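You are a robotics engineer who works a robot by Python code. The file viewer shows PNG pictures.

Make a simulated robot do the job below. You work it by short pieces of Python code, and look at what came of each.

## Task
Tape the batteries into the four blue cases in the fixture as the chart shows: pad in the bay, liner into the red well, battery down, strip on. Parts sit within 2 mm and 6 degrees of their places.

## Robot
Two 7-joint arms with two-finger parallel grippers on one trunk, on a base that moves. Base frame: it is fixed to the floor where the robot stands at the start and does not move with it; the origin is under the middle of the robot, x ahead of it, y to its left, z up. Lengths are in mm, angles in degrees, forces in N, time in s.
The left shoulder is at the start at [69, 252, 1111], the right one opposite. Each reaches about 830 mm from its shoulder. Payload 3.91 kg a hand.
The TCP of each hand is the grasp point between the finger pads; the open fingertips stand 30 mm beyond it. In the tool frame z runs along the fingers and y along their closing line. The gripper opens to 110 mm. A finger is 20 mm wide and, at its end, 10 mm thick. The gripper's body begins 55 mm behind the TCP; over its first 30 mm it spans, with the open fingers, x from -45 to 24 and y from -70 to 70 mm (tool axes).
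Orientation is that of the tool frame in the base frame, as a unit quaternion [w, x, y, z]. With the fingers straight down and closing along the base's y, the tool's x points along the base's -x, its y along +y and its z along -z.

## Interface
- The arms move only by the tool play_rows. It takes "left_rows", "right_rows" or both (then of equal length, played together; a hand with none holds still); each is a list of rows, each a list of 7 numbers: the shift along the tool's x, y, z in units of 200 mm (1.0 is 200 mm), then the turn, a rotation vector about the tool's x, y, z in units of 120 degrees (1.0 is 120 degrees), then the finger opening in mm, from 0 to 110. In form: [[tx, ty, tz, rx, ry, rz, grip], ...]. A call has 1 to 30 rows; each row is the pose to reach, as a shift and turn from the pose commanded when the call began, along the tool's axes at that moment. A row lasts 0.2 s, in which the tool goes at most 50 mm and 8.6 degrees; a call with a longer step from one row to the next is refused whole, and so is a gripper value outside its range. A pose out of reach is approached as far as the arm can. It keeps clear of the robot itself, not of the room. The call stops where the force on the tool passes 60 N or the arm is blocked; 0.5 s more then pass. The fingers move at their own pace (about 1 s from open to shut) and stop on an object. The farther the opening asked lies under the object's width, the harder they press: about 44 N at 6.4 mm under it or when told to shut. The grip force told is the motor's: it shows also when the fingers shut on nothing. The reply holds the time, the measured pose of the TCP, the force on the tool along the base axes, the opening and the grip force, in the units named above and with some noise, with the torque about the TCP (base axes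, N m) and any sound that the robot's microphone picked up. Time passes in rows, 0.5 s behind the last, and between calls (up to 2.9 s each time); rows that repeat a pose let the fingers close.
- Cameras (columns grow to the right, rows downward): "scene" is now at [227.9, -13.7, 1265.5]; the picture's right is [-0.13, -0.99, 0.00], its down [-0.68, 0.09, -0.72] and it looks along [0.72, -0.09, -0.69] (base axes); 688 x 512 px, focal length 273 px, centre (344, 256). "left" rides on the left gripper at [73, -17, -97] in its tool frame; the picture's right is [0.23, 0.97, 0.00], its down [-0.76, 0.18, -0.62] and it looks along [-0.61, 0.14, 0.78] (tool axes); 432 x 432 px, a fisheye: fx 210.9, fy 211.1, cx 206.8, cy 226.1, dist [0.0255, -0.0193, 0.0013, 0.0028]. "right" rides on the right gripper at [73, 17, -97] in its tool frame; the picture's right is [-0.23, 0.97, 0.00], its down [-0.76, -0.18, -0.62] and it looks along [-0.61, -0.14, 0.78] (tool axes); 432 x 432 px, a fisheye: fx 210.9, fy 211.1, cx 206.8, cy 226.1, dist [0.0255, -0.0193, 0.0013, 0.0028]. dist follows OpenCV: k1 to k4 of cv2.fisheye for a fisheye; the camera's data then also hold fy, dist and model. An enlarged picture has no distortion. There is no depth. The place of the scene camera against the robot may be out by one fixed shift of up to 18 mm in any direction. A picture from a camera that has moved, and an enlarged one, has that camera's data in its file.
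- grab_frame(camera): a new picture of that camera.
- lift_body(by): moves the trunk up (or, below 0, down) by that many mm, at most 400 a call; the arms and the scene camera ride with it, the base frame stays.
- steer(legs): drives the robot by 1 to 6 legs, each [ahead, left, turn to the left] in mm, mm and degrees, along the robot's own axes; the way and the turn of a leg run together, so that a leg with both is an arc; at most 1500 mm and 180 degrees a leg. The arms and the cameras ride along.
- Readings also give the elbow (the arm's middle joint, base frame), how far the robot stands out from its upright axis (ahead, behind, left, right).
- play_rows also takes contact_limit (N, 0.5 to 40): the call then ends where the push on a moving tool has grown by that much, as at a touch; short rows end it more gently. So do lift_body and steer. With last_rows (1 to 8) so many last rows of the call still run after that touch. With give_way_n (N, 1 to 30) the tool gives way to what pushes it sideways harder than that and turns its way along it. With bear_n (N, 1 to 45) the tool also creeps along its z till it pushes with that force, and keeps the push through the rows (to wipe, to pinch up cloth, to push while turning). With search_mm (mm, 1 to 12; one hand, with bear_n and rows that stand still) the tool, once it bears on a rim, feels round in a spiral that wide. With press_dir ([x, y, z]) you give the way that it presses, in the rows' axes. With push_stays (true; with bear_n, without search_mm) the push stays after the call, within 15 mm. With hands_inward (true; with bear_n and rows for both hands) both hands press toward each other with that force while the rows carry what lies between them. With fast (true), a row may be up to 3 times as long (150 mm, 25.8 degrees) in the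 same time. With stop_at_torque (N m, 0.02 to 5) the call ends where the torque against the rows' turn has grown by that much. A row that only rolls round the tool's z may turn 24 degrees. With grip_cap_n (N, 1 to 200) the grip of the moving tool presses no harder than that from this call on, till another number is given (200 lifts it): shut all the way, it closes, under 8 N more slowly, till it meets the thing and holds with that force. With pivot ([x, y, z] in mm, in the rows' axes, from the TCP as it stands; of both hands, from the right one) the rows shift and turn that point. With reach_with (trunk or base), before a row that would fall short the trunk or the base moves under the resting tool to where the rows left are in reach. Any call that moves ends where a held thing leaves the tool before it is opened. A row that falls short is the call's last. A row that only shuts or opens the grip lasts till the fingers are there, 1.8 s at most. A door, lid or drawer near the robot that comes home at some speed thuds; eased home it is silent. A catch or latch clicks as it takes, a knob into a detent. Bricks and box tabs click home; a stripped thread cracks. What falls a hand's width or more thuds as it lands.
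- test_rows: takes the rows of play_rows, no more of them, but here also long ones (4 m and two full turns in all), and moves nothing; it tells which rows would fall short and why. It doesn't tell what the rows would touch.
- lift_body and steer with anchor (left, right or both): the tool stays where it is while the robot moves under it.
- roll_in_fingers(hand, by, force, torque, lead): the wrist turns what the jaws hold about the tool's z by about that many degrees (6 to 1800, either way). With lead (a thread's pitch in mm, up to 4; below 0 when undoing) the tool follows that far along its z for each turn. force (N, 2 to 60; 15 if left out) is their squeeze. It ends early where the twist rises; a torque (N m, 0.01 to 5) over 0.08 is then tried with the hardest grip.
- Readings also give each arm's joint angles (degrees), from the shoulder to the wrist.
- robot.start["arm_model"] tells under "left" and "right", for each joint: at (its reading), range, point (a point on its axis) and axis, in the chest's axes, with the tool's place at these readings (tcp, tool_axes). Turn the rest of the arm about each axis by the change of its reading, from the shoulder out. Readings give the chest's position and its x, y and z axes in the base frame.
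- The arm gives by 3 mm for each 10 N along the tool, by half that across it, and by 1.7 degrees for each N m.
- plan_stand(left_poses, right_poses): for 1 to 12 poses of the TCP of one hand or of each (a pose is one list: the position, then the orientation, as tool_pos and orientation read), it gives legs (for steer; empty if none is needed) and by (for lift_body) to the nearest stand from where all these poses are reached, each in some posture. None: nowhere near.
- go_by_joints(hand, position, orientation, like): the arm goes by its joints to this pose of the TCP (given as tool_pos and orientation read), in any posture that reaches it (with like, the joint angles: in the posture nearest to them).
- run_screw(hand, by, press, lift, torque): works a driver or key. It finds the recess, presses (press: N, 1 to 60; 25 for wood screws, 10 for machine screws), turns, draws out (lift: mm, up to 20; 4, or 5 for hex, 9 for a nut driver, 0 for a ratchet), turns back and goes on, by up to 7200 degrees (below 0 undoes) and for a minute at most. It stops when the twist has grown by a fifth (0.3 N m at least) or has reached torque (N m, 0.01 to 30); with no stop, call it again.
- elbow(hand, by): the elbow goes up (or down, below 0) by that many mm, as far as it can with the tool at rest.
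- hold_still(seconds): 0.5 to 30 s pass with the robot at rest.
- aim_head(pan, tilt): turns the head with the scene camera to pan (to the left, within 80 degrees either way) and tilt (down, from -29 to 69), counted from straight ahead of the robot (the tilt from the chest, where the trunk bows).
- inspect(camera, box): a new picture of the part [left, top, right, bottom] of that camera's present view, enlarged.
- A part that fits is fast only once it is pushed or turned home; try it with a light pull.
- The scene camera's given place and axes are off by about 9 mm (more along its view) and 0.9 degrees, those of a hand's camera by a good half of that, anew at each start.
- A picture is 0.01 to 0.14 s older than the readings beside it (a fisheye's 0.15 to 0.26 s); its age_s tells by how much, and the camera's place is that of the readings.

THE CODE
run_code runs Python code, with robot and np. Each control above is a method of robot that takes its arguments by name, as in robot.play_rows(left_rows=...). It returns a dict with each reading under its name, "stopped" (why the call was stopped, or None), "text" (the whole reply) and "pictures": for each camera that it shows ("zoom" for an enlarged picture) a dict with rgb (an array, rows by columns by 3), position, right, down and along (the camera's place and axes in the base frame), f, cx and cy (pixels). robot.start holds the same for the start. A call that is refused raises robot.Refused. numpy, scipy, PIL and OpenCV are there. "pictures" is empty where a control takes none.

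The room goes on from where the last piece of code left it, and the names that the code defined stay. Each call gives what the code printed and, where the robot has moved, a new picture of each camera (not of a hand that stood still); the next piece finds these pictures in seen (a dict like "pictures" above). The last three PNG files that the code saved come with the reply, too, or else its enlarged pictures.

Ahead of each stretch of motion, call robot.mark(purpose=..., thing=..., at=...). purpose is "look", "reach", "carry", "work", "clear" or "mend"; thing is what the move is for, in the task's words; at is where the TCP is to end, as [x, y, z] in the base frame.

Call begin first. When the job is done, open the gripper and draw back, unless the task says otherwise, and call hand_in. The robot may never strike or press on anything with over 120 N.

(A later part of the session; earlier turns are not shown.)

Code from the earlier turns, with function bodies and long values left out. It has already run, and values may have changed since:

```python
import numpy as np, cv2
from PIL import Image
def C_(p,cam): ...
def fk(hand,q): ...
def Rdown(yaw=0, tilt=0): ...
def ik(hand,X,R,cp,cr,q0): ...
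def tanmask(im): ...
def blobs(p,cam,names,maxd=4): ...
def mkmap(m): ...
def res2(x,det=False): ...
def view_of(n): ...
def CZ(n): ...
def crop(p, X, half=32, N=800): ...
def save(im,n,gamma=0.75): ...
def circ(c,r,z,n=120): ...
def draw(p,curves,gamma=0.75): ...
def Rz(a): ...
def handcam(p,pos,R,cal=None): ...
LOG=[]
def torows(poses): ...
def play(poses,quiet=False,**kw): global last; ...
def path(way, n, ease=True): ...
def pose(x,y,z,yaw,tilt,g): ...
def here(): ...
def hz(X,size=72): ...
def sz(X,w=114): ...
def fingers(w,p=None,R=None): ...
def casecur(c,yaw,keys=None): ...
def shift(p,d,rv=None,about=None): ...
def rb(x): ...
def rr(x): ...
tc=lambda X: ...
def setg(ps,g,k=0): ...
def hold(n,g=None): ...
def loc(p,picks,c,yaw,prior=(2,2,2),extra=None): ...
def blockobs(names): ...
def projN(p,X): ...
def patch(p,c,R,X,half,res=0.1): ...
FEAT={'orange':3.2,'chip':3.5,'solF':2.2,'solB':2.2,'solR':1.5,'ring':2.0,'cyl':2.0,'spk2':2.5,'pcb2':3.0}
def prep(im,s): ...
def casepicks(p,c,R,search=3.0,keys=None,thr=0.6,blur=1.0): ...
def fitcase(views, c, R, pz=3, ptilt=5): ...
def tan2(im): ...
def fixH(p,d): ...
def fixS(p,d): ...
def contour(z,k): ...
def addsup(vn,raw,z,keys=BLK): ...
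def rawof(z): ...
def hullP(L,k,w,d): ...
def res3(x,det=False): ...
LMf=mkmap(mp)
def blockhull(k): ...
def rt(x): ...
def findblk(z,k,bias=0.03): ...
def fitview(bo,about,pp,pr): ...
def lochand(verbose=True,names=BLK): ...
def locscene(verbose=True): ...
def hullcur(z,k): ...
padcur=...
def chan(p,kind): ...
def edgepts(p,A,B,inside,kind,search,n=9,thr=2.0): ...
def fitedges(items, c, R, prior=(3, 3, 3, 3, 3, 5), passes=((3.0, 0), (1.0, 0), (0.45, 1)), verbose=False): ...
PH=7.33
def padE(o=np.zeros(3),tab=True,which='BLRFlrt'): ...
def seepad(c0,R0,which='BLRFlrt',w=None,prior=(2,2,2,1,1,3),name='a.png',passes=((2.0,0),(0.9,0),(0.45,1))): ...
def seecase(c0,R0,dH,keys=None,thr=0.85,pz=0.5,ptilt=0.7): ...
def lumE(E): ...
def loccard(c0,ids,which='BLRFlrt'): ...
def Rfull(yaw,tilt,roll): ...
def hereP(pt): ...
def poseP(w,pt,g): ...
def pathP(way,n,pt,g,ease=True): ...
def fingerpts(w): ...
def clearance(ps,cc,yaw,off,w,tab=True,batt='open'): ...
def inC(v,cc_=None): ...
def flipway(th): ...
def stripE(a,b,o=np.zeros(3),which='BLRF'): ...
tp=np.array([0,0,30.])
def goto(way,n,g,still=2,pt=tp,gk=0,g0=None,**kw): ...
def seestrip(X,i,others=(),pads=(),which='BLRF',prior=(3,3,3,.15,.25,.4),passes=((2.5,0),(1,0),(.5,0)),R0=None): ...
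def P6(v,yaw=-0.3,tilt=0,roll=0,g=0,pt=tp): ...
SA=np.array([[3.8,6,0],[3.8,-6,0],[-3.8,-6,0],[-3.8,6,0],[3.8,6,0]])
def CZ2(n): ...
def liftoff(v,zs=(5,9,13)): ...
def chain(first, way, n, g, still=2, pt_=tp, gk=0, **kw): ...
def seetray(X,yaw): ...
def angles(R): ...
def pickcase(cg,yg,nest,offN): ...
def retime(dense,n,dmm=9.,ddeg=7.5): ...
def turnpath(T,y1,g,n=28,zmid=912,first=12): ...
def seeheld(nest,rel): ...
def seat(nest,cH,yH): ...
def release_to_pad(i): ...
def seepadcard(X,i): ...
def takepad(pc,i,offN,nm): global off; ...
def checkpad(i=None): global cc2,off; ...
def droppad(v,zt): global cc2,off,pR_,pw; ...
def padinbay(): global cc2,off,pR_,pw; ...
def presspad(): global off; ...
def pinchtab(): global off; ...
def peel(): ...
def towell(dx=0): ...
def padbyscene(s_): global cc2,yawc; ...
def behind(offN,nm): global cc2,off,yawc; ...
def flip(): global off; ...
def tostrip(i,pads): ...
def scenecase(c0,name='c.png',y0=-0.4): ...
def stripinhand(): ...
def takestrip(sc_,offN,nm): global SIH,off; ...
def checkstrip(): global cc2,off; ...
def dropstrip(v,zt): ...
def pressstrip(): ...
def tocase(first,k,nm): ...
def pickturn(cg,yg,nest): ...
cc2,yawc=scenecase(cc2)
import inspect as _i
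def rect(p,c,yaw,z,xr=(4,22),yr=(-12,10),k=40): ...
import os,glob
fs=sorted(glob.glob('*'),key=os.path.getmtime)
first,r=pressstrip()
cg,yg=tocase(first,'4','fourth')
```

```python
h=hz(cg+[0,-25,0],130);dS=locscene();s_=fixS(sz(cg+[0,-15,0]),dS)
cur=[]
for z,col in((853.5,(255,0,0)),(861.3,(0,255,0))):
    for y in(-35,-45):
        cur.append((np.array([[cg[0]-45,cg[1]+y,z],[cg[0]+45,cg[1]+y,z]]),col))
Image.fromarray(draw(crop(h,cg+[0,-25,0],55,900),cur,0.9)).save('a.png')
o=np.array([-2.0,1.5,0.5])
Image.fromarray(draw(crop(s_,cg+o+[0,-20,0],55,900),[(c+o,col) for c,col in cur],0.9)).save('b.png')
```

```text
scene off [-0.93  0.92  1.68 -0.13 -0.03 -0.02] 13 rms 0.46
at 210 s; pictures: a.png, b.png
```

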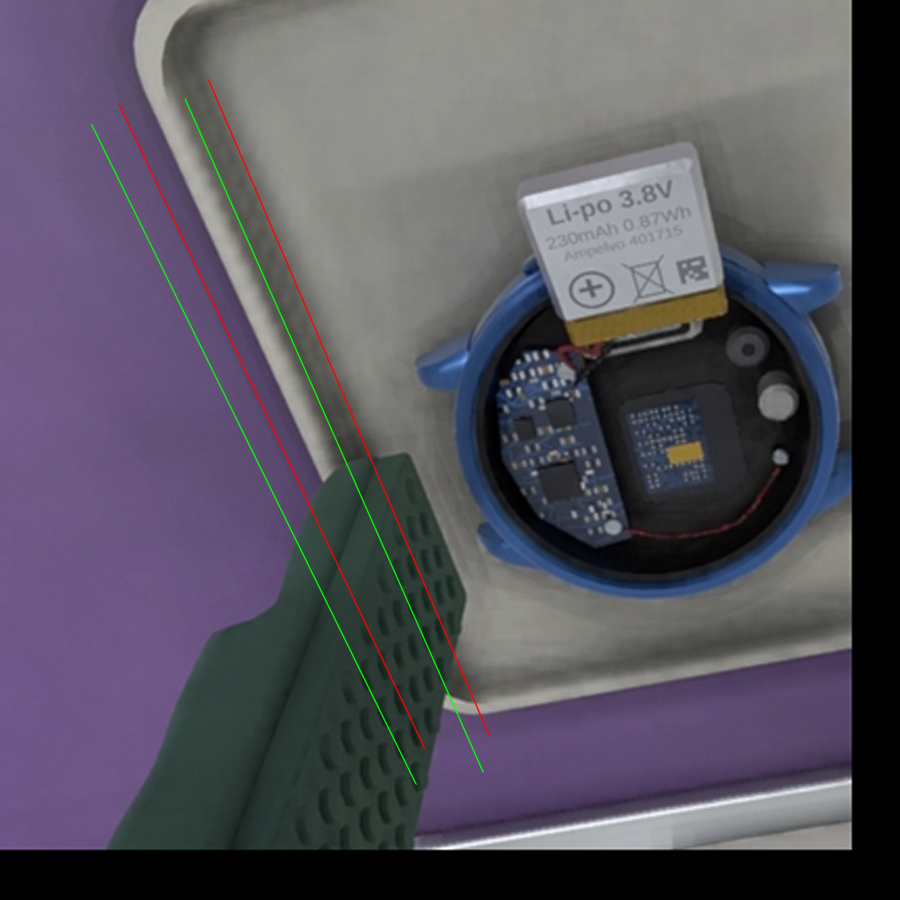

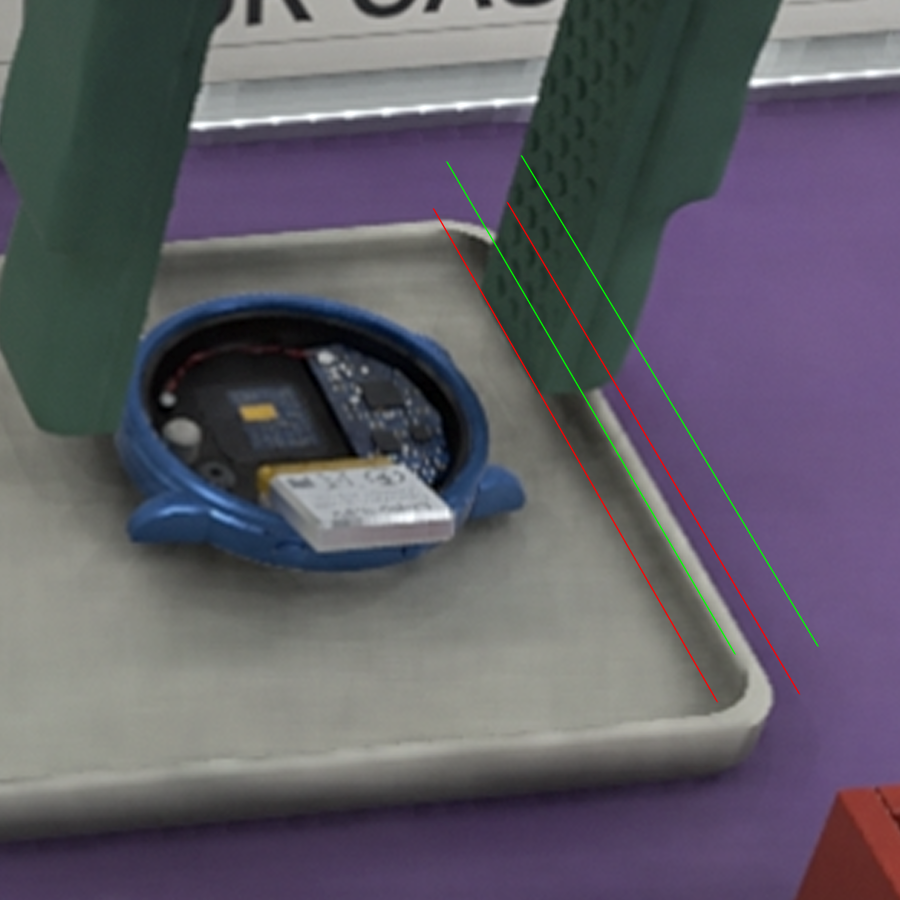

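```python
cH,yH,dH=pickturn(cg,yg,'n4');print(cH,yH,dH)
```

```text
t 211.4 stop None cmd [787.91 -72.21 891.33] read [788.2, -72.3, 891.1] dR [-0.11 -0.23 -0.01] F [0.7, 0.6, 1.5] T [-0.04, 0.0, -0.02] w 43.3 gf 8.0 q [123.1, 31.2, -104.1, 69.2, -82.5, 80.3, -143.3] [('left_mean force', [0.06, 0.16, -0.23]), ('right_mean force', [-0.16, -0.04, 1.71])]
case [787.68 -72.08 853.64] [ -0.41  -0.01 179.3 ] 1.3 {'orange': 0.93, 'solF': 0.76, 'solB': 0.78, 'solR': 0.95, 'ring': 0.82, 'cyl': 0.85, 'pcb2': 0.72} case - tips [-0.23  0.13 -7.68]
max turn a row 7.87
t 217.8 stop None cmd [658.87  -5.61 919.7 ] read [659.6, -5.9, 919.8] dR [-0.11  0.    0.03] F [-0.8, 0.8, 0.0] T [0.04, 0.01, 0.02] w 43.3 gf 7.7 q [136.3, 36.3, -114.3, 104.8, -79.3, 73.7, 64.4] [('left_mean force', [0.09, 0.15, -0.12]), ('right_mean force', [0.11, 0.26, -0.26])]
hand off [-1.83  2.02 -0.84 -0.05  0.12 -0.05] ['n1B', 'n2R', 'n2B', 'n3B'] rms 0.26
scene off [-1.03  0.33  3.14 -0.07 -0.    0.04] 9 rms 0.45
hand only [657.28  -3.77 881.09] [-1.24 -0.44 -1.52] both [658.13  -3.99 882.59] [-0.53 -1.57 -1.83] 1.77 6 9 nest [658.07  -5.11 875.88] rel tips [ 1.08 -0.4  -6.27]
[658.13  -3.99 882.59] -1.8286778029883504 [-1.83  2.02 -0.84 -0.05  0.12 -0.05]
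at 218 s; pictures: scene, right, a.png, b.png
```

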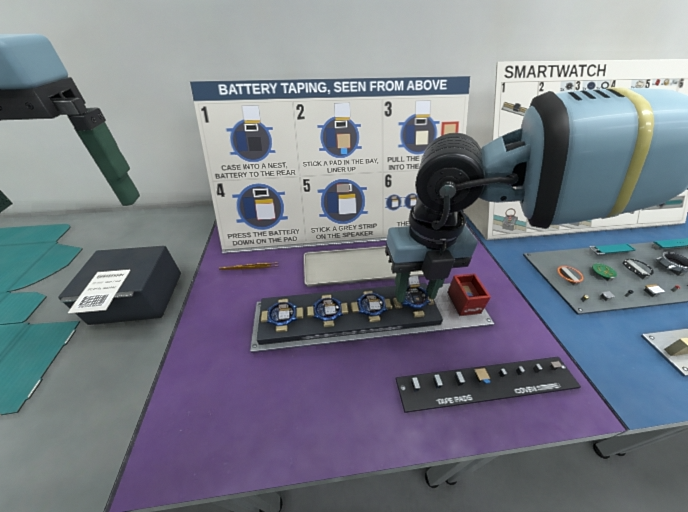

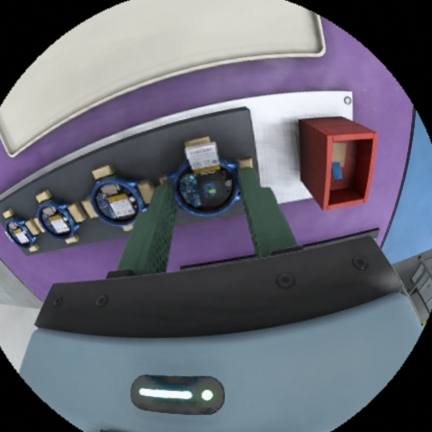

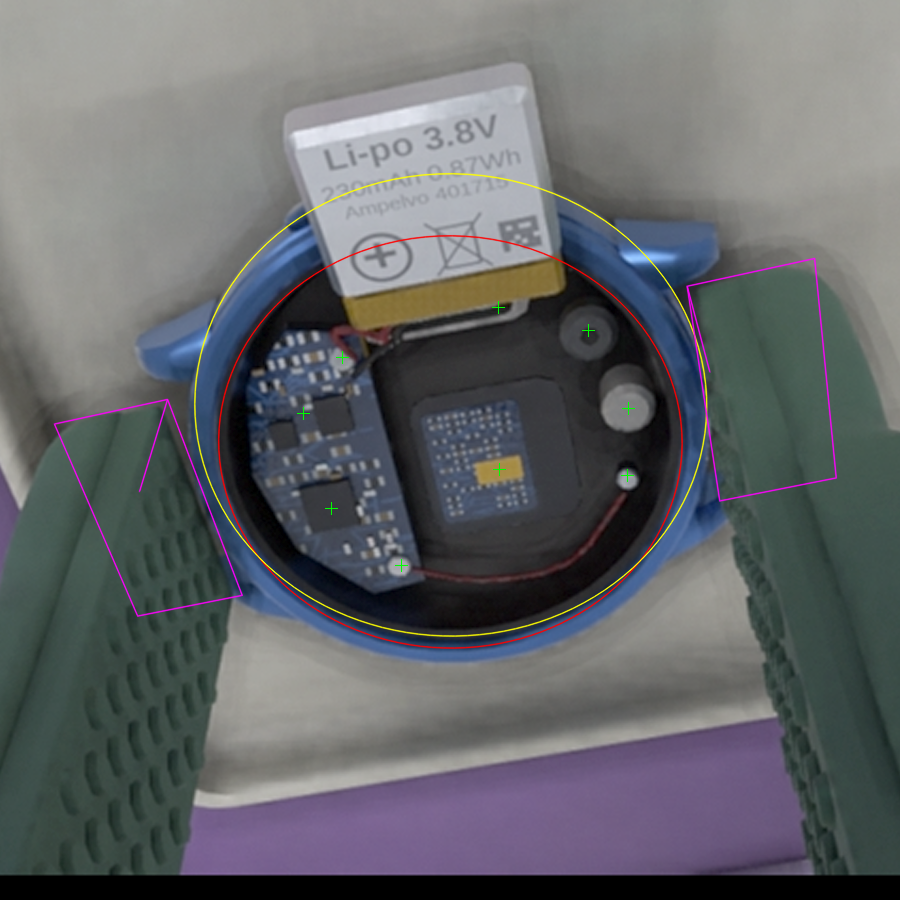

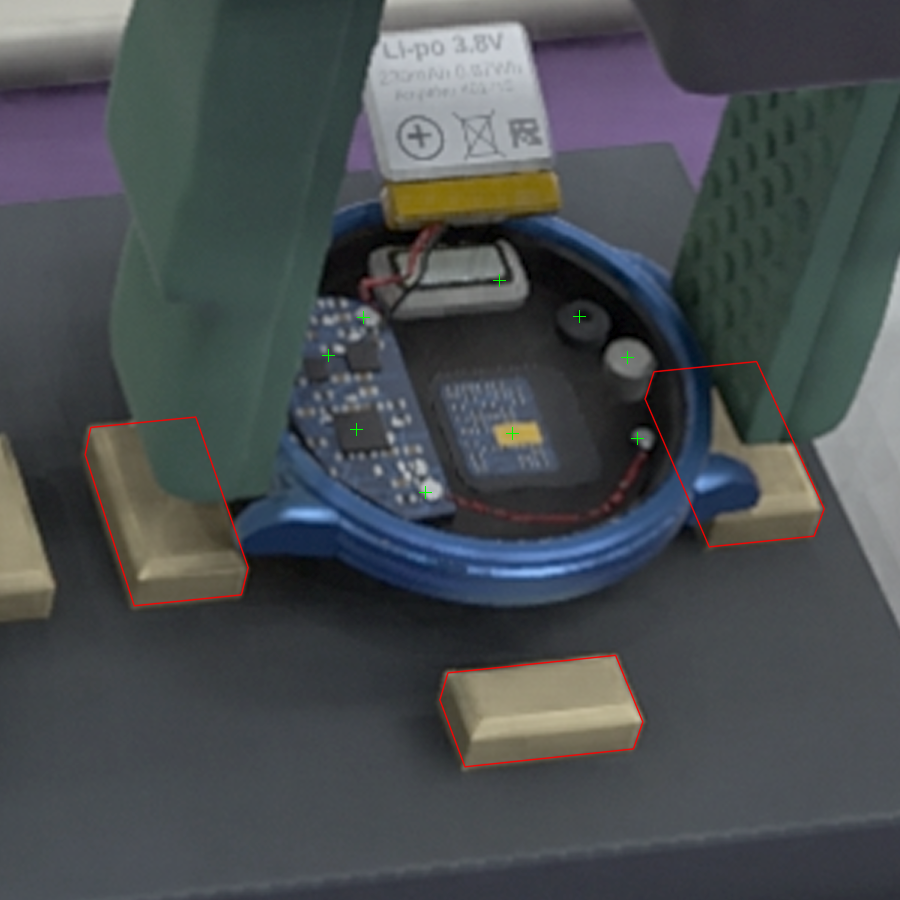

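```python
dS=locscene();c=np.array([658.1,-4.3,882.5]);s_=fixS(sz(c),dS)
ps_=casepicks(s_,c,Rz(-1),3,blur=2,thr=.7)
a=fitcase([(s_,ps_,0.2)],c,Rz(-1),pz=0.1,ptilt=0.7);print(a[0],a[2],a[3],len(ps_))
for k in range(2):
    dH=lochand();tip=np.array(hereP(tp)[:3]);print('tips+off',tip+dH[:3],hereP(tp)[3:])
print([ (l) for l in LOG[-3:]] if isinstance(LOG,list) else '')
```

```text
scene off [-1.02  0.34  3.15 -0.07  0.    0.04] 9 rms 0.45
[658.01  -4.42 882.5 ] [-0.34 -0.43 -1.85] 0.6994806356859744 9
hand off [-1.9   2.14 -0.93 -0.04  0.11 -0.07] ['n1B', 'n2R', 'n2B', 'n3B'] rms 0.24
tips+off [656.97  -3.48 888.77] [np.float64(-180.59999999999997), np.float64(0.0), np.float64(0.0)]
hand off [-1.9   2.1  -0.89 -0.05  0.1  -0.07] ['n1B', 'n2R', 'n2B', 'n3B'] rms 0.25
tips+off [656.97  -3.51 888.81] [np.float64(-180.59999999999997), np.float64(0.0), np.float64(0.0)]
[(array([789.05, -70.58, 900.33]), array([790.3, -69.8, 900. ]), None), (array([787.91, -72.21, 891.33]), array([788.2, -72.3, 891.1]), None), (array([658.87,  -5.61, 919.7 ]), array([659.6,  -5.9, 919.8]), None)]
at 218 s; pictures: 1191_zoom.png, 1192_zoom.png, 1193_zoom.png
```

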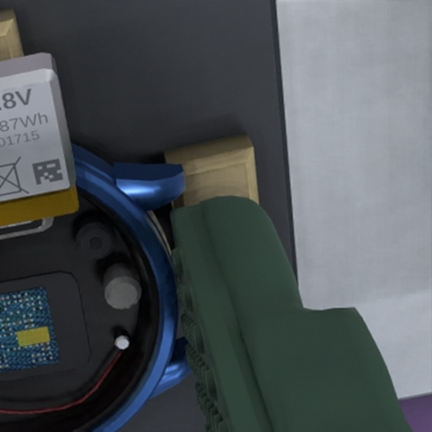

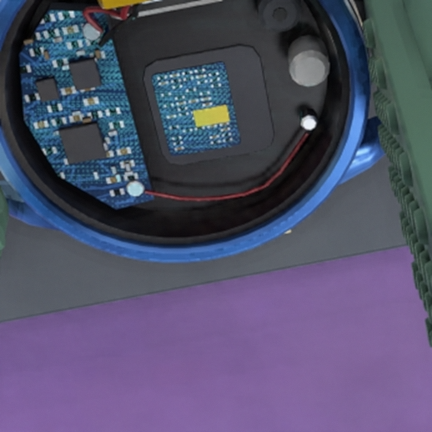

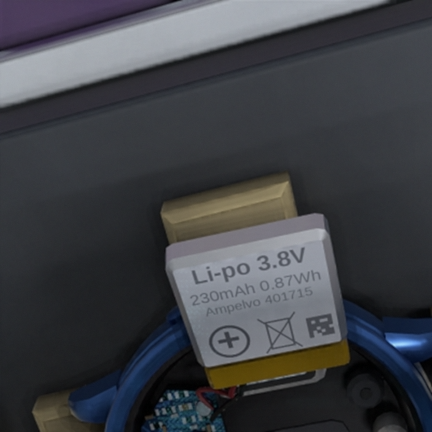

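```python
cH=np.array([658.05,-4.28,882.5]);yH=-1.8
r=seat('n4',cH,yH)
cH,yH,dH=seeheld('n4',np.array([1.1,0,-7.0]));print(cH,yH)
```

```text
t 219.8 stop None cmd [658.49  -6.45 908.2 ] read [659.1, -5.8, 909.6] dR [ 0.   -0.11 -0.46] F [-0.6, -0.6, 3.0] T [0.01, 0.02, -0.01] w 43.3 gf 8.3 q [135.3, 36.3, -114.5, 104.9, -80.3, 72.9, 63.7] [('left_mean force', [0.37, 0.17, -0.22]), ('right_mean force', [-0.15, -0.39, 3.45])]
hand off [-1.78  2.08  2.32 -0.03  0.08 -0.36] ['n2R', 'n2B', 'n3R', 'n3B'] rms 0.66
scene off [-1.14  0.27  3.2  -0.06  0.    0.03] 9 rms 0.44
hand only [657.07  -4.63 872.95] [-1.99 -0.22 -0.47] both [657.41  -4.5  873.4 ] [-0.83 -1.18 -0.71] 1.41 7 9 nest [658.07  -5.11 875.88] rel tips [ 0.7  -0.14 -7.12]
[657.41  -4.5  873.4 ] -0.7095797926673595
at 220 s; pictures: scene, right, b.png
```

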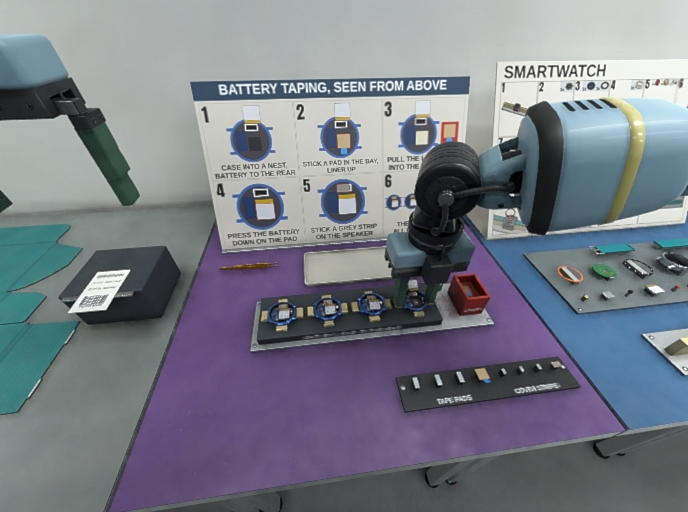

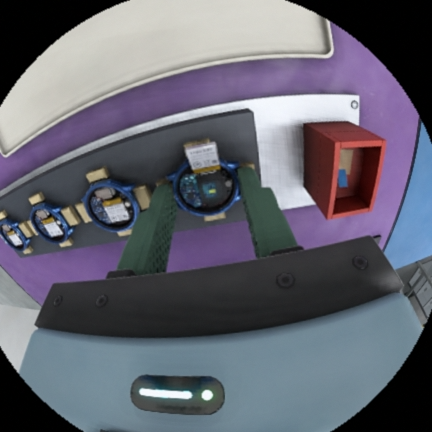

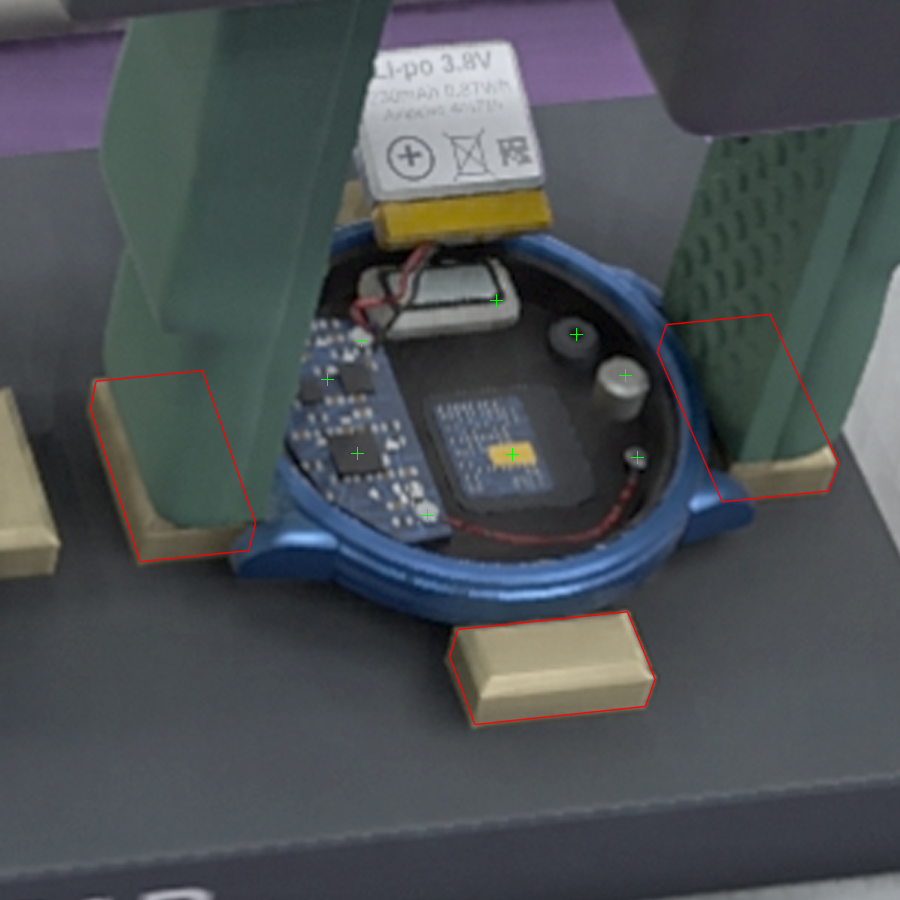

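```python
STLEFT=[3]
X=release_to_pad(3);pc=seepadcard(X,3)
cc2,yawc=scenecase(np.array([cH[0],cH[1],873.5]));print(pc,cc2,yawc)
```

```text
max turn a row 7.95
t 226.6 stop None cmd [529.83 -64.27 903.03] read [530.9, -63.4, 902.8] dR [-0.11  0.11 -0.27] F [0.6, -1.0, 0.0] T [0.0, 0.01, 0.01] w 21.3 gf 0.0 q [133.2, 56.9, -111.5, 134.2, -90.5, 78.1, -103.7] [('left_mean force', [-0.1, -0.06, 0.01]), ('right_mean force', [-0.01, 0.32, 0.09])]
pad [529.31 -65.14 867.79] [-0.04 -0.16 -0.28] (99, 0.019) 2 pad - tips [-0.53 -0.87 -5.25] off [-0.87  2.17  0.15]
scene off [-1.35  0.38  3.65 -0.04 -0.01 -0.02] 10 rms 0.48
case by scene [657.1   -4.29 873.5 ] [-0.02 -0.05 -0.8 ] 0.65 8
[529.31 -65.14 867.79] [657.1   -4.29 873.5 ] -0.8005850218871469
at 227 s; pictures: scene, right, a.png, c.png
```

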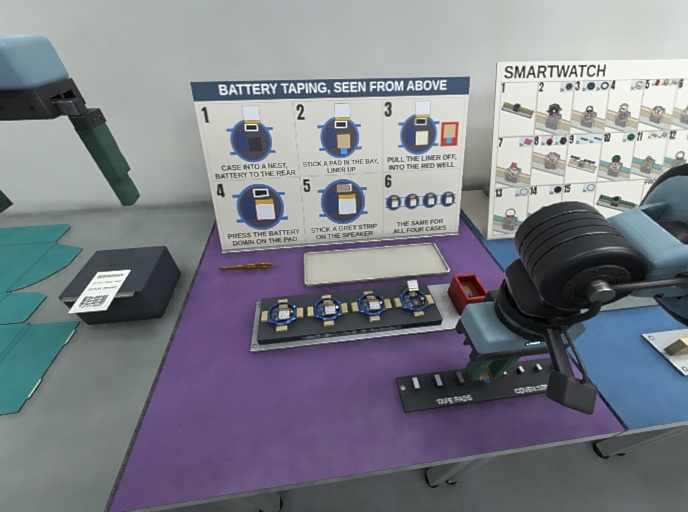

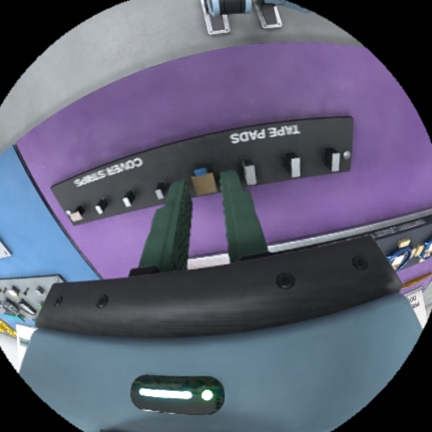

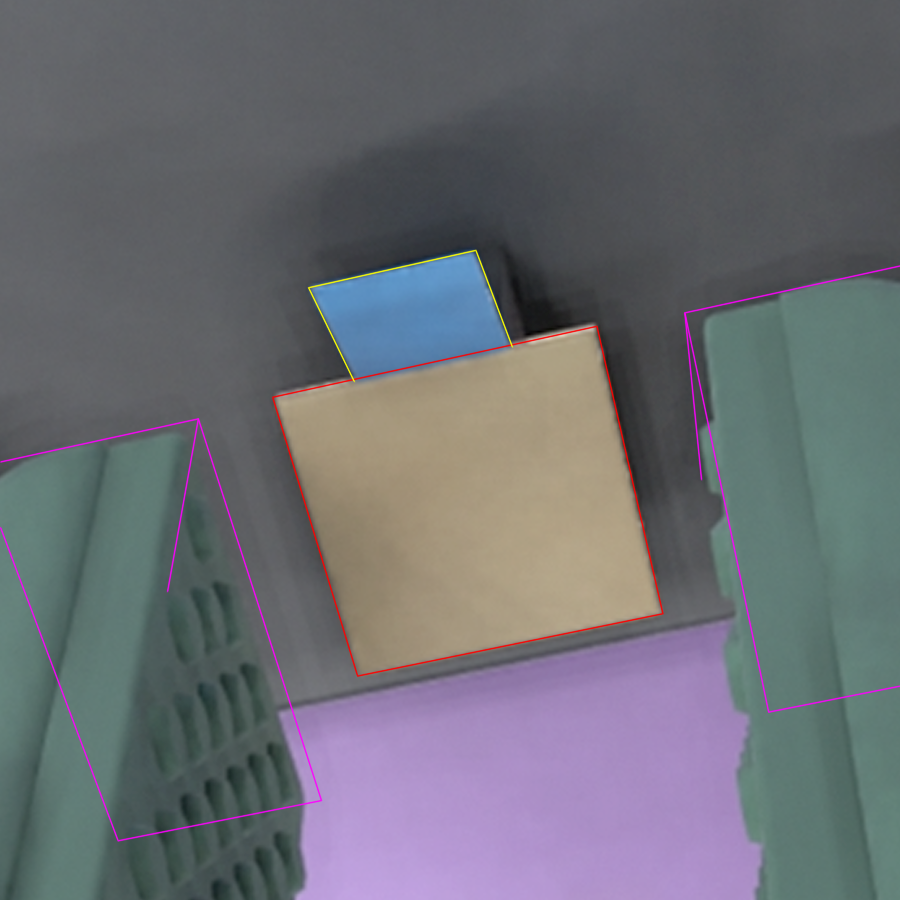

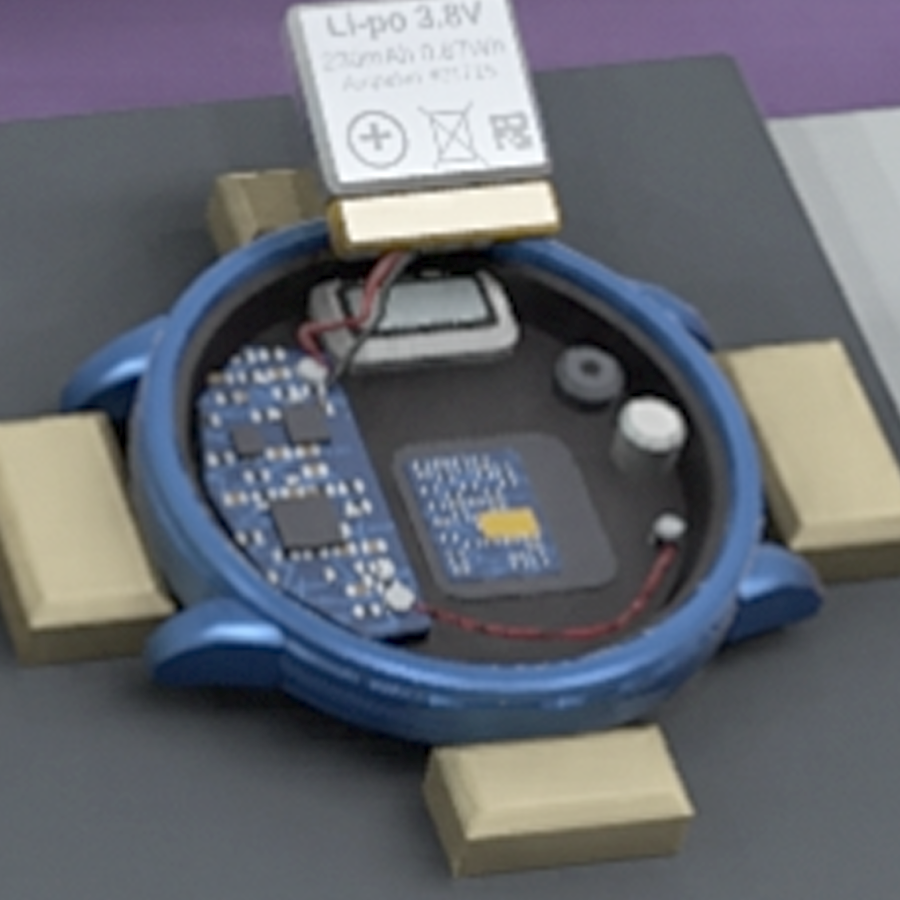

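```python
v1,v2,zt=takepad(pc,3,[-1.4,1.5,0.7],'fourth');print(v1,v2,zt,cc2,yawc)
```

```text
t 228.3 stop None cmd [529.61 -65.14 896.49] read [530.5, -63.1, 895.7] dR [ 0.    0.11 -0.27] F [0.2, 0.5, -0.4] T [0.03, -0.01, -0.01] w 14.3 gf 9.0 q [132.4, 57.1, -111.9, 134.2, -91.5, 77.6, -103.7] [('left_mean force', [0.21, -0.2, -0.24]), ('right_mean force', [-0.05, 0.94, -0.17])]
t 231.6 stop None cmd [654.84  -9.54 916.8 ] read [655.0, -9.2, 914.9] dR [-0.11  0.   -0.35] F [-0.1, 0.4, 0.1] T [-0.03, -0.01, 0.0] w 14.1 gf 7.4 q [130.9, 38.7, -107.6, 106.0, -83.4, 78.2, -113.9] [('left_mean force', [0.16, -0.15, 0.03]), ('right_mean force', [-0.32, -0.19, -0.1])]
hand off [-1.96  1.61 -0.08  0.12  0.   -0.06] ['n2R', 'n3R', 'n3F', 'n4L', 'n4F'] rms 0.27
pad [654.14  -9.43 887.59] [-0.44 -0.22 -0.51] (44, 0.023) tab tip - fingertips [-14.72   0.27   5.79]
case [657.44  -4.52 873.5 ] [ 0.   -0.   -0.82] 0.0 {'spk2': 0.95}
pad in case (scene pose) [-4.86 -3.59 14.01] (hand pose) [-5.21 -3.37 14.01] tips z 13.222642946648648 pad-tips [-0.71  0.11  0.79]
[-4.86 -3.59 14.01] [-5.21 -3.37 14.01] 13.222642946648648 [657.1   -4.29 873.5 ] -0.8005850218871469
at 232 s; pictures: scene, right, a.png, b.png, c.png
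```

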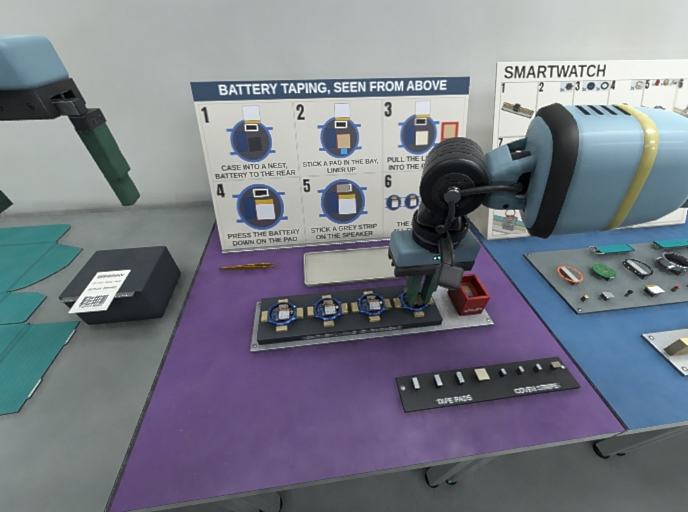

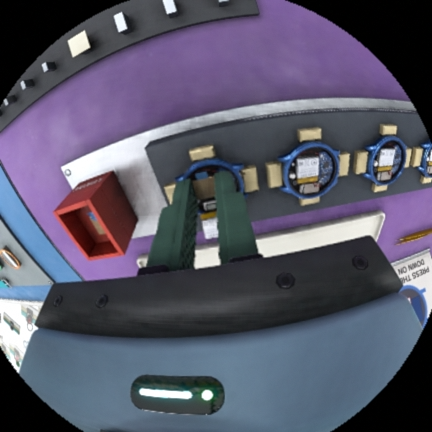

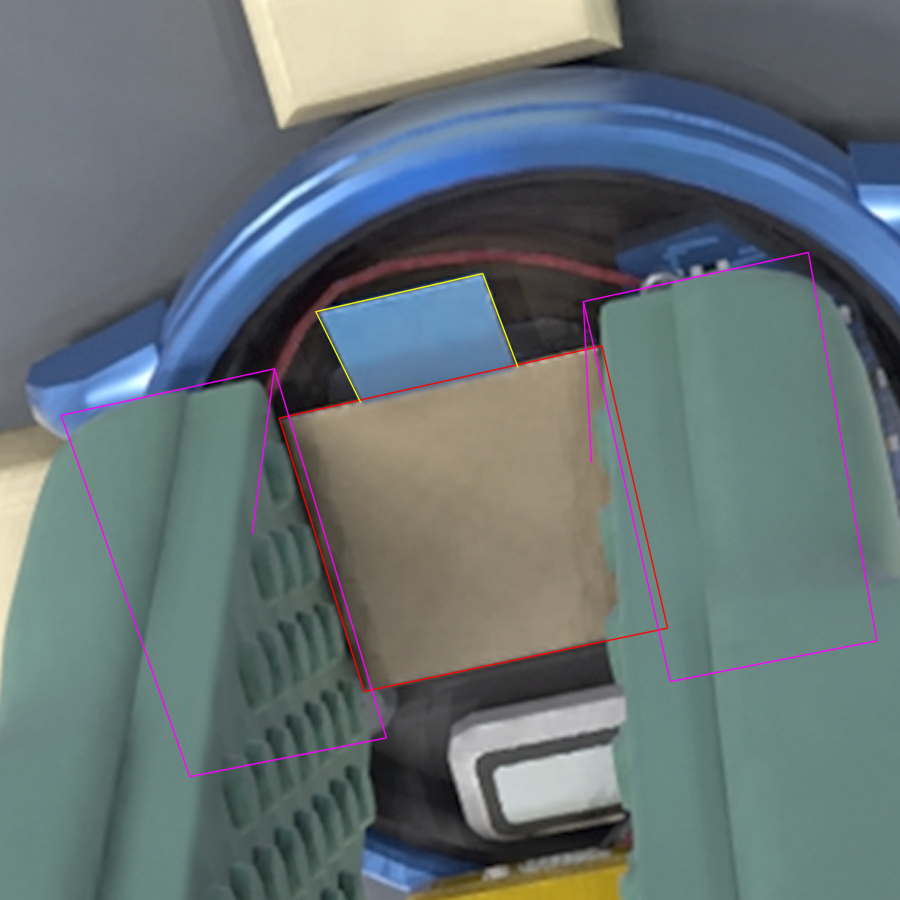

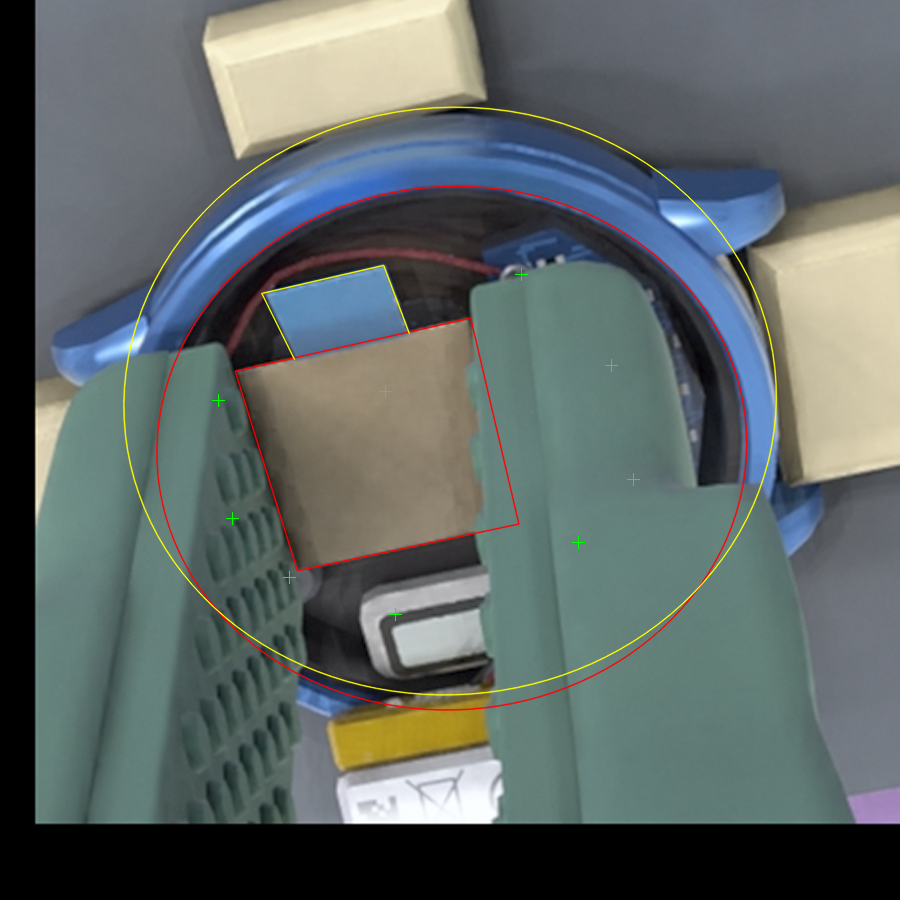

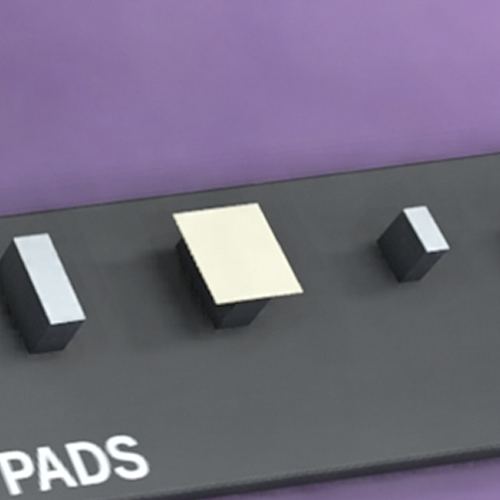

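```python
dS=locscene();s_=fixS(sz(LMf['pad4']),dS)
pq=fitedges([(s_,lumE(padE(which='BLRF')))],LMf['pad4']-[0,0,0.2],Rz(-0.4),prior=(3,3,.01,.01,.01,4),passes=((2.5,0),(1.0,0),(.45,1)))
print('pad on post',pq[0],pq[2],pq[3],'map',LMf['pad4'])
assert np.linalg.norm(pq[0]-LMf['pad4'])<2.5 and abs(pq[2][2]+0.4)<2
relL=np.array([-0.71,0.11,0.79])
t0=np.array(hereP(tp)[:3]);T=np.array([529.3,-65.0,867.3])-relL+[0,0,4.2]
robot.mark(purpose='mend',thing='liner back onto the pad that stayed on its post',at=list(map(float,T+[0,0,27])))
L=lambda a:(t0+(T-t0)*a)[:2]
r=goto([[*L(.07),898,yawc,0,0],[*L(.5),902,-0.65,0,0],[*L(.93),887,-0.55,0,0],[*T,-0.55,0,0]],12,0)
tip=np.array(hereP(tp)[:3])
h=hz(tip+[-4,0,0],72);save(crop(h,tip+[-4,0,-1],20,900),'b.png',0.75)
save(crop(sz(LMf['pad4']),LMf['pad4'],25,700),'c.png',0.8)
```

```text
scene off [-1.31  0.46  3.81 -0.08 -0.   -0.  ] 10 rms 0.48
pad on post [528.67 -63.16 867.73] [-0.    0.   -0.29] (36, 0.026) map [528.43 -62.97 867.93]
t 234.5 stop None cmd [530.01 -65.11 900.71] read [530.9, -64.5, 899.3] dR [-0.   -0.11 -0.02] F [0.0, -0.3, 0.9] T [0.01, -0.02, 0.03] w 14.1 gf 7.7 q [132.8, 57.2, -112.0, 134.3, -91.3, 77.5, -103.7] [('left_mean force', [-0.11, -0.04, -0.33]), ('right_mean force', [0.31, -0.29, 0.27])]
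at 235 s; pictures: scene, right, b.png, c.png
```

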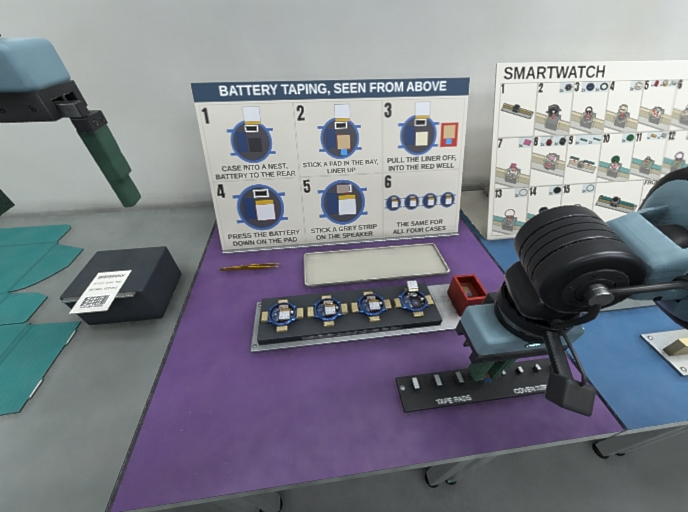

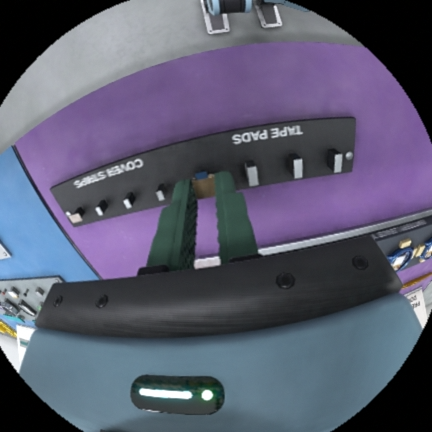

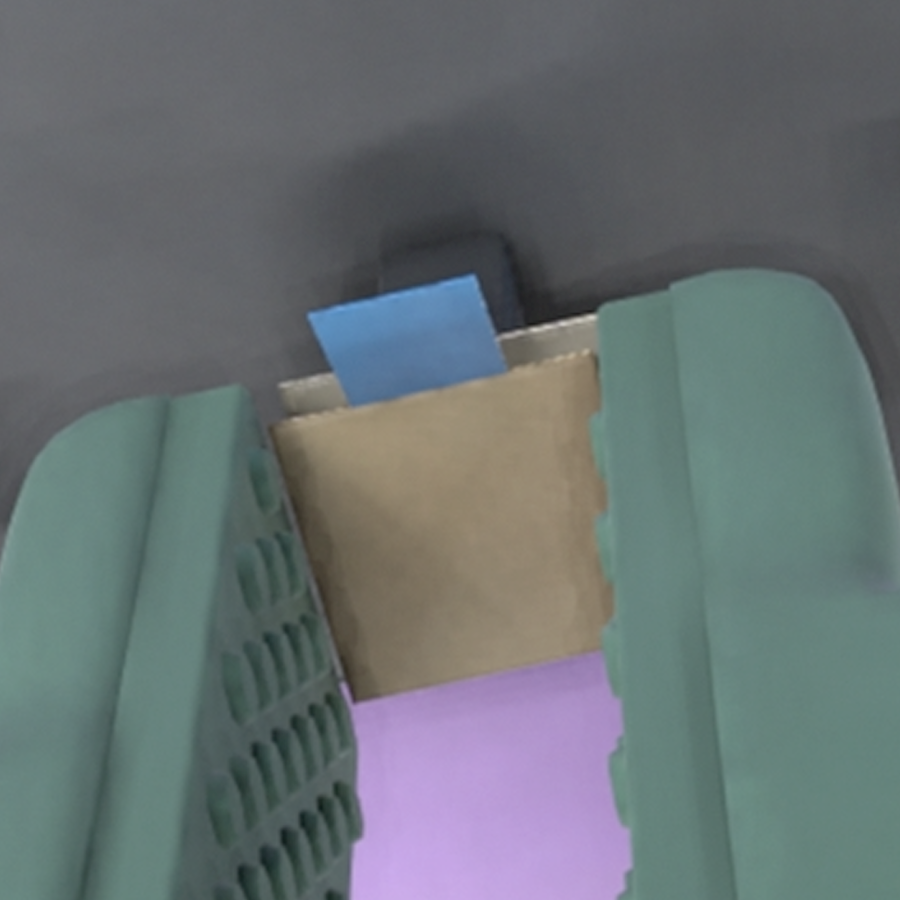

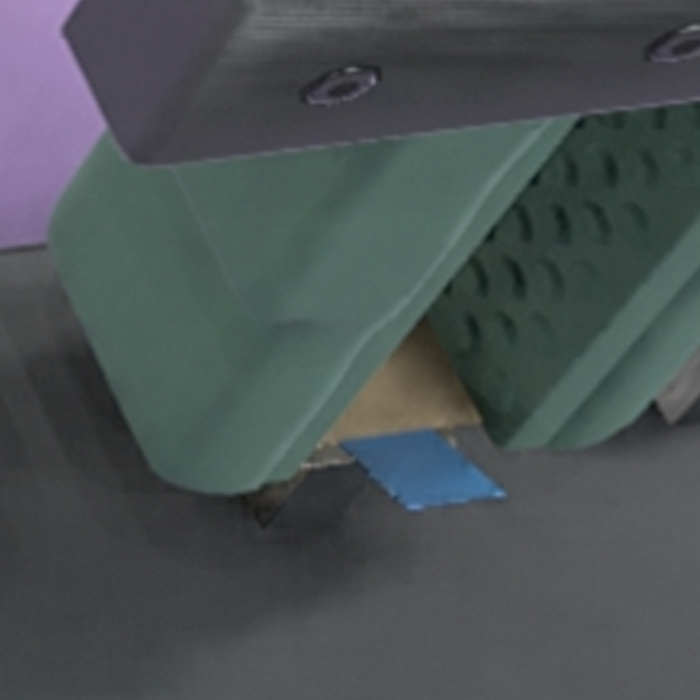

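```python
def bareE():
    return [(np.array([-PH,PH-0.8,0]),np.array([-PH,3.6,0]),np.array([0,5,0.]),'lum','lum'),
            (np.array([-PH,-PH+0.2,0]),np.array([-PH,-5.3,0]),np.array([0,-6,0.]),'lum','lum'),
            (np.array([-PH+0.1,-PH,0]),np.array([-PH+1.6,-PH,0]),np.array([-6.5,0,0.]),'lum','lum')]
tip=np.array(hereP(tp)[:3])
res=[]
for k in range(3):
    lc,lR,h=seepad(tip+relL,Rz(-0.3),'BFlrt',prior=(1.5,0.3,0.3,.5,3,1))
    R0=Rz(-0.29);X=np.array([529.3,-64.8,867.3]);o=Rz(0.4)@(LMf['st4']-LMf['pad4'])+[0,0,0.2]
    hs=hz(X+R0@o,72)
    c_,R_,e_,info=fitedges([(h,bareE()),(hs,stripE(3.8,6.03,o))],X,R0,prior=(3,3,3,.1,.2,.3),passes=((1.2,0),(0.7,0),(0.4,1)))
    print('bare pad',c_,e_,info,'liner - pad',lc-c_)
    res.append((lc,c_))
Image.fromarray(draw(crop(h,tip+[-4,0,-1],14,900),padcur(lc,lR)+[(padcur(c_,R_)[0][0],(0,255,0))],0.7)).save('a.png')
Image.fromarray(draw(crop(hs,c_+R_@o,14,600),[((SA+o)@R_.T+c_,(0,255,0))],0.7)).save('b.png')
dS=locscene();s_=fixS(sz(LMf['pad4']),dS);sh=pq[0]-c_
Image.fromarray(draw(crop(s_,LMf['pad4']+[-4,0,2],14,900),[(a_+sh,b_) for a_,b_ in padcur(lc,lR)+[(padcur(c_,R_)[0][0],(0,255,0))]],0.7)).save('c.png')
```

```text
pad [529.51 -64.93 871.4 ] [-0.36 -0.78  0.01] (37, 0.02) tab tip - fingertips [-14.57   0.21   5.55]
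bare pad [529.34 -64.56 867.89] [ 0.02  0.03 -0.38] (63, 0.017) liner - pad [ 0.17 -0.37  3.51]
pad [529.53 -64.93 871.42] [-0.25 -0.99 -0.01] (35, 0.018) tab tip - fingertips [-14.56   0.21   5.52]
bare pad [529.33 -64.53 867.91] [ 0.02  0.03 -0.39] (63, 0.016) liner - pad [ 0.2  -0.4   3.51]
pad [529.49 -64.91 871.29] [-0.37 -0.42  0.12] (37, 0.028) tab tip - fingertips [-14.55   0.2    5.53]
bare pad [529.34 -64.56 867.89] [ 0.02  0.03 -0.38] (63, 0.017) liner - pad [ 0.15 -0.35  3.41]
scene off [-1.96  0.41  5.51 -0.05 -0.   -0.01] 10 rms 0.46
at 235 s; pictures: a.png, b.png, c.png
```

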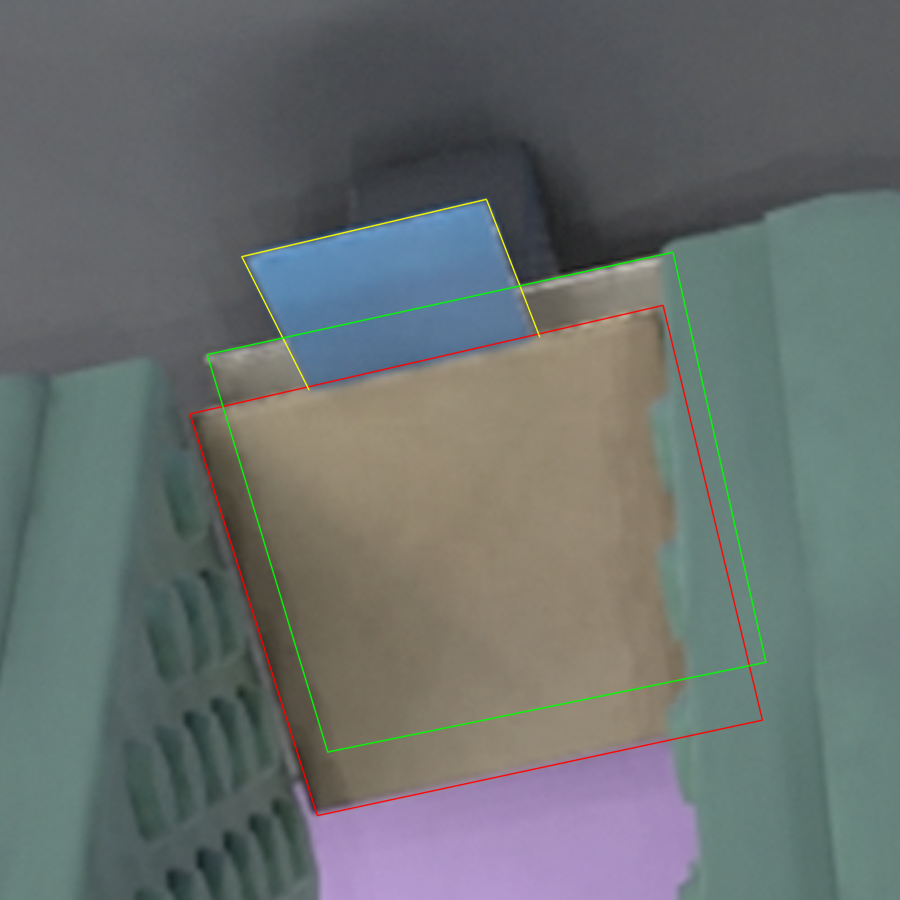

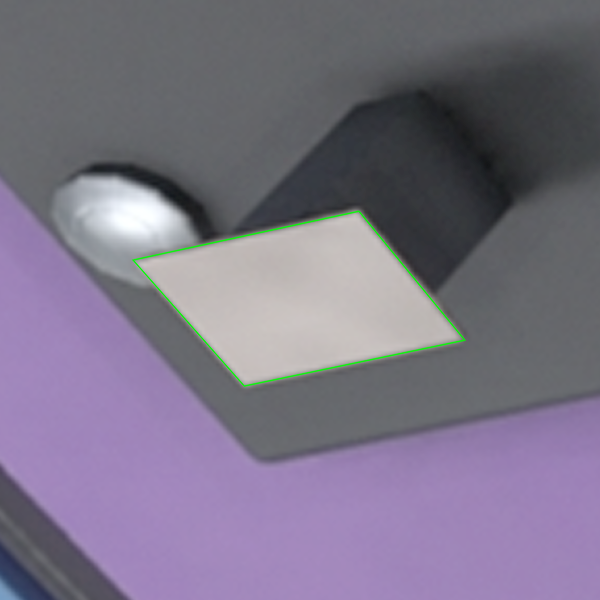

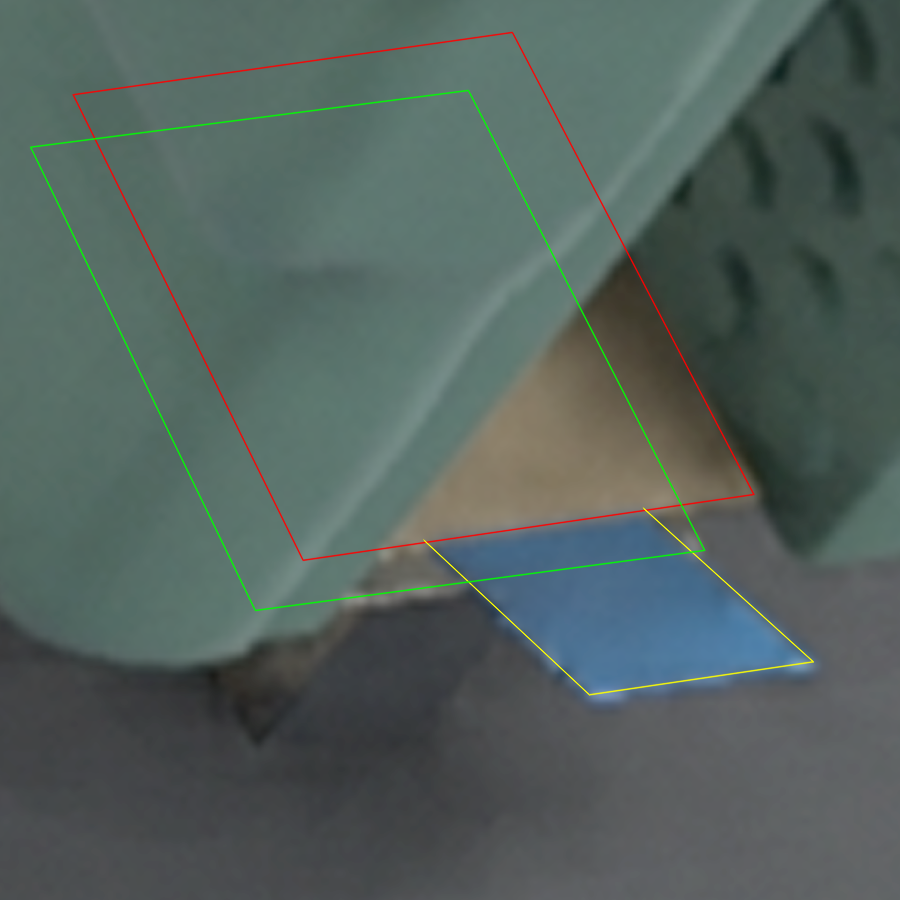

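```python
tip=np.array(hereP(tp)[:3]);T=tip+[-0.15,0.35,-1.9];yw=-0.85
r=play([P6(T+[0,0,dz],yw) for dz in(0.6,0,0)]+[P6(T,yw,g=18.5)]*2)
lc,lR,h=seepad(np.array([529.3,-64.6,868.1]),Rz(-0.35),'BLRFlrt',prior=(2,2,0.5,1,2,3))
pc=seepadcard(lc,3)
save(crop(sz(LMf['pad4']),LMf['pad4'],22,700),'c.png',0.8)
```

```text
t 235.8 stop None cmd [529.86 -64.76 898.81] read [531.6, -64.0, 899.3] dR [ 0.    0.   -0.18] F [0.5, 0.2, 0.5] T [0.01, 0.03, 0.01] w 18.3 gf 0.1 q [132.6, 57.2, -112.1, 134.3, -91.6, 77.4, -103.2] [('left_mean force', [0.0, 0.04, 0.12]), ('right_mean force', [-0.08, 0.02, -0.1])]
pad [528.65 -64.44 868.35] [ 0.45  0.68 -0.25] (63, 0.036) tab tip - fingertips [-15.15   0.34   4.75]
pad [529.1  -64.57 867.5 ] [ 0.15  0.11 -0.1 ] (99, 0.025) 2 pad - tips [-0.76  0.19 -1.31] off [-0.67  1.6   0.43]
at 236 s; pictures: scene, right, a.png, c.png
```

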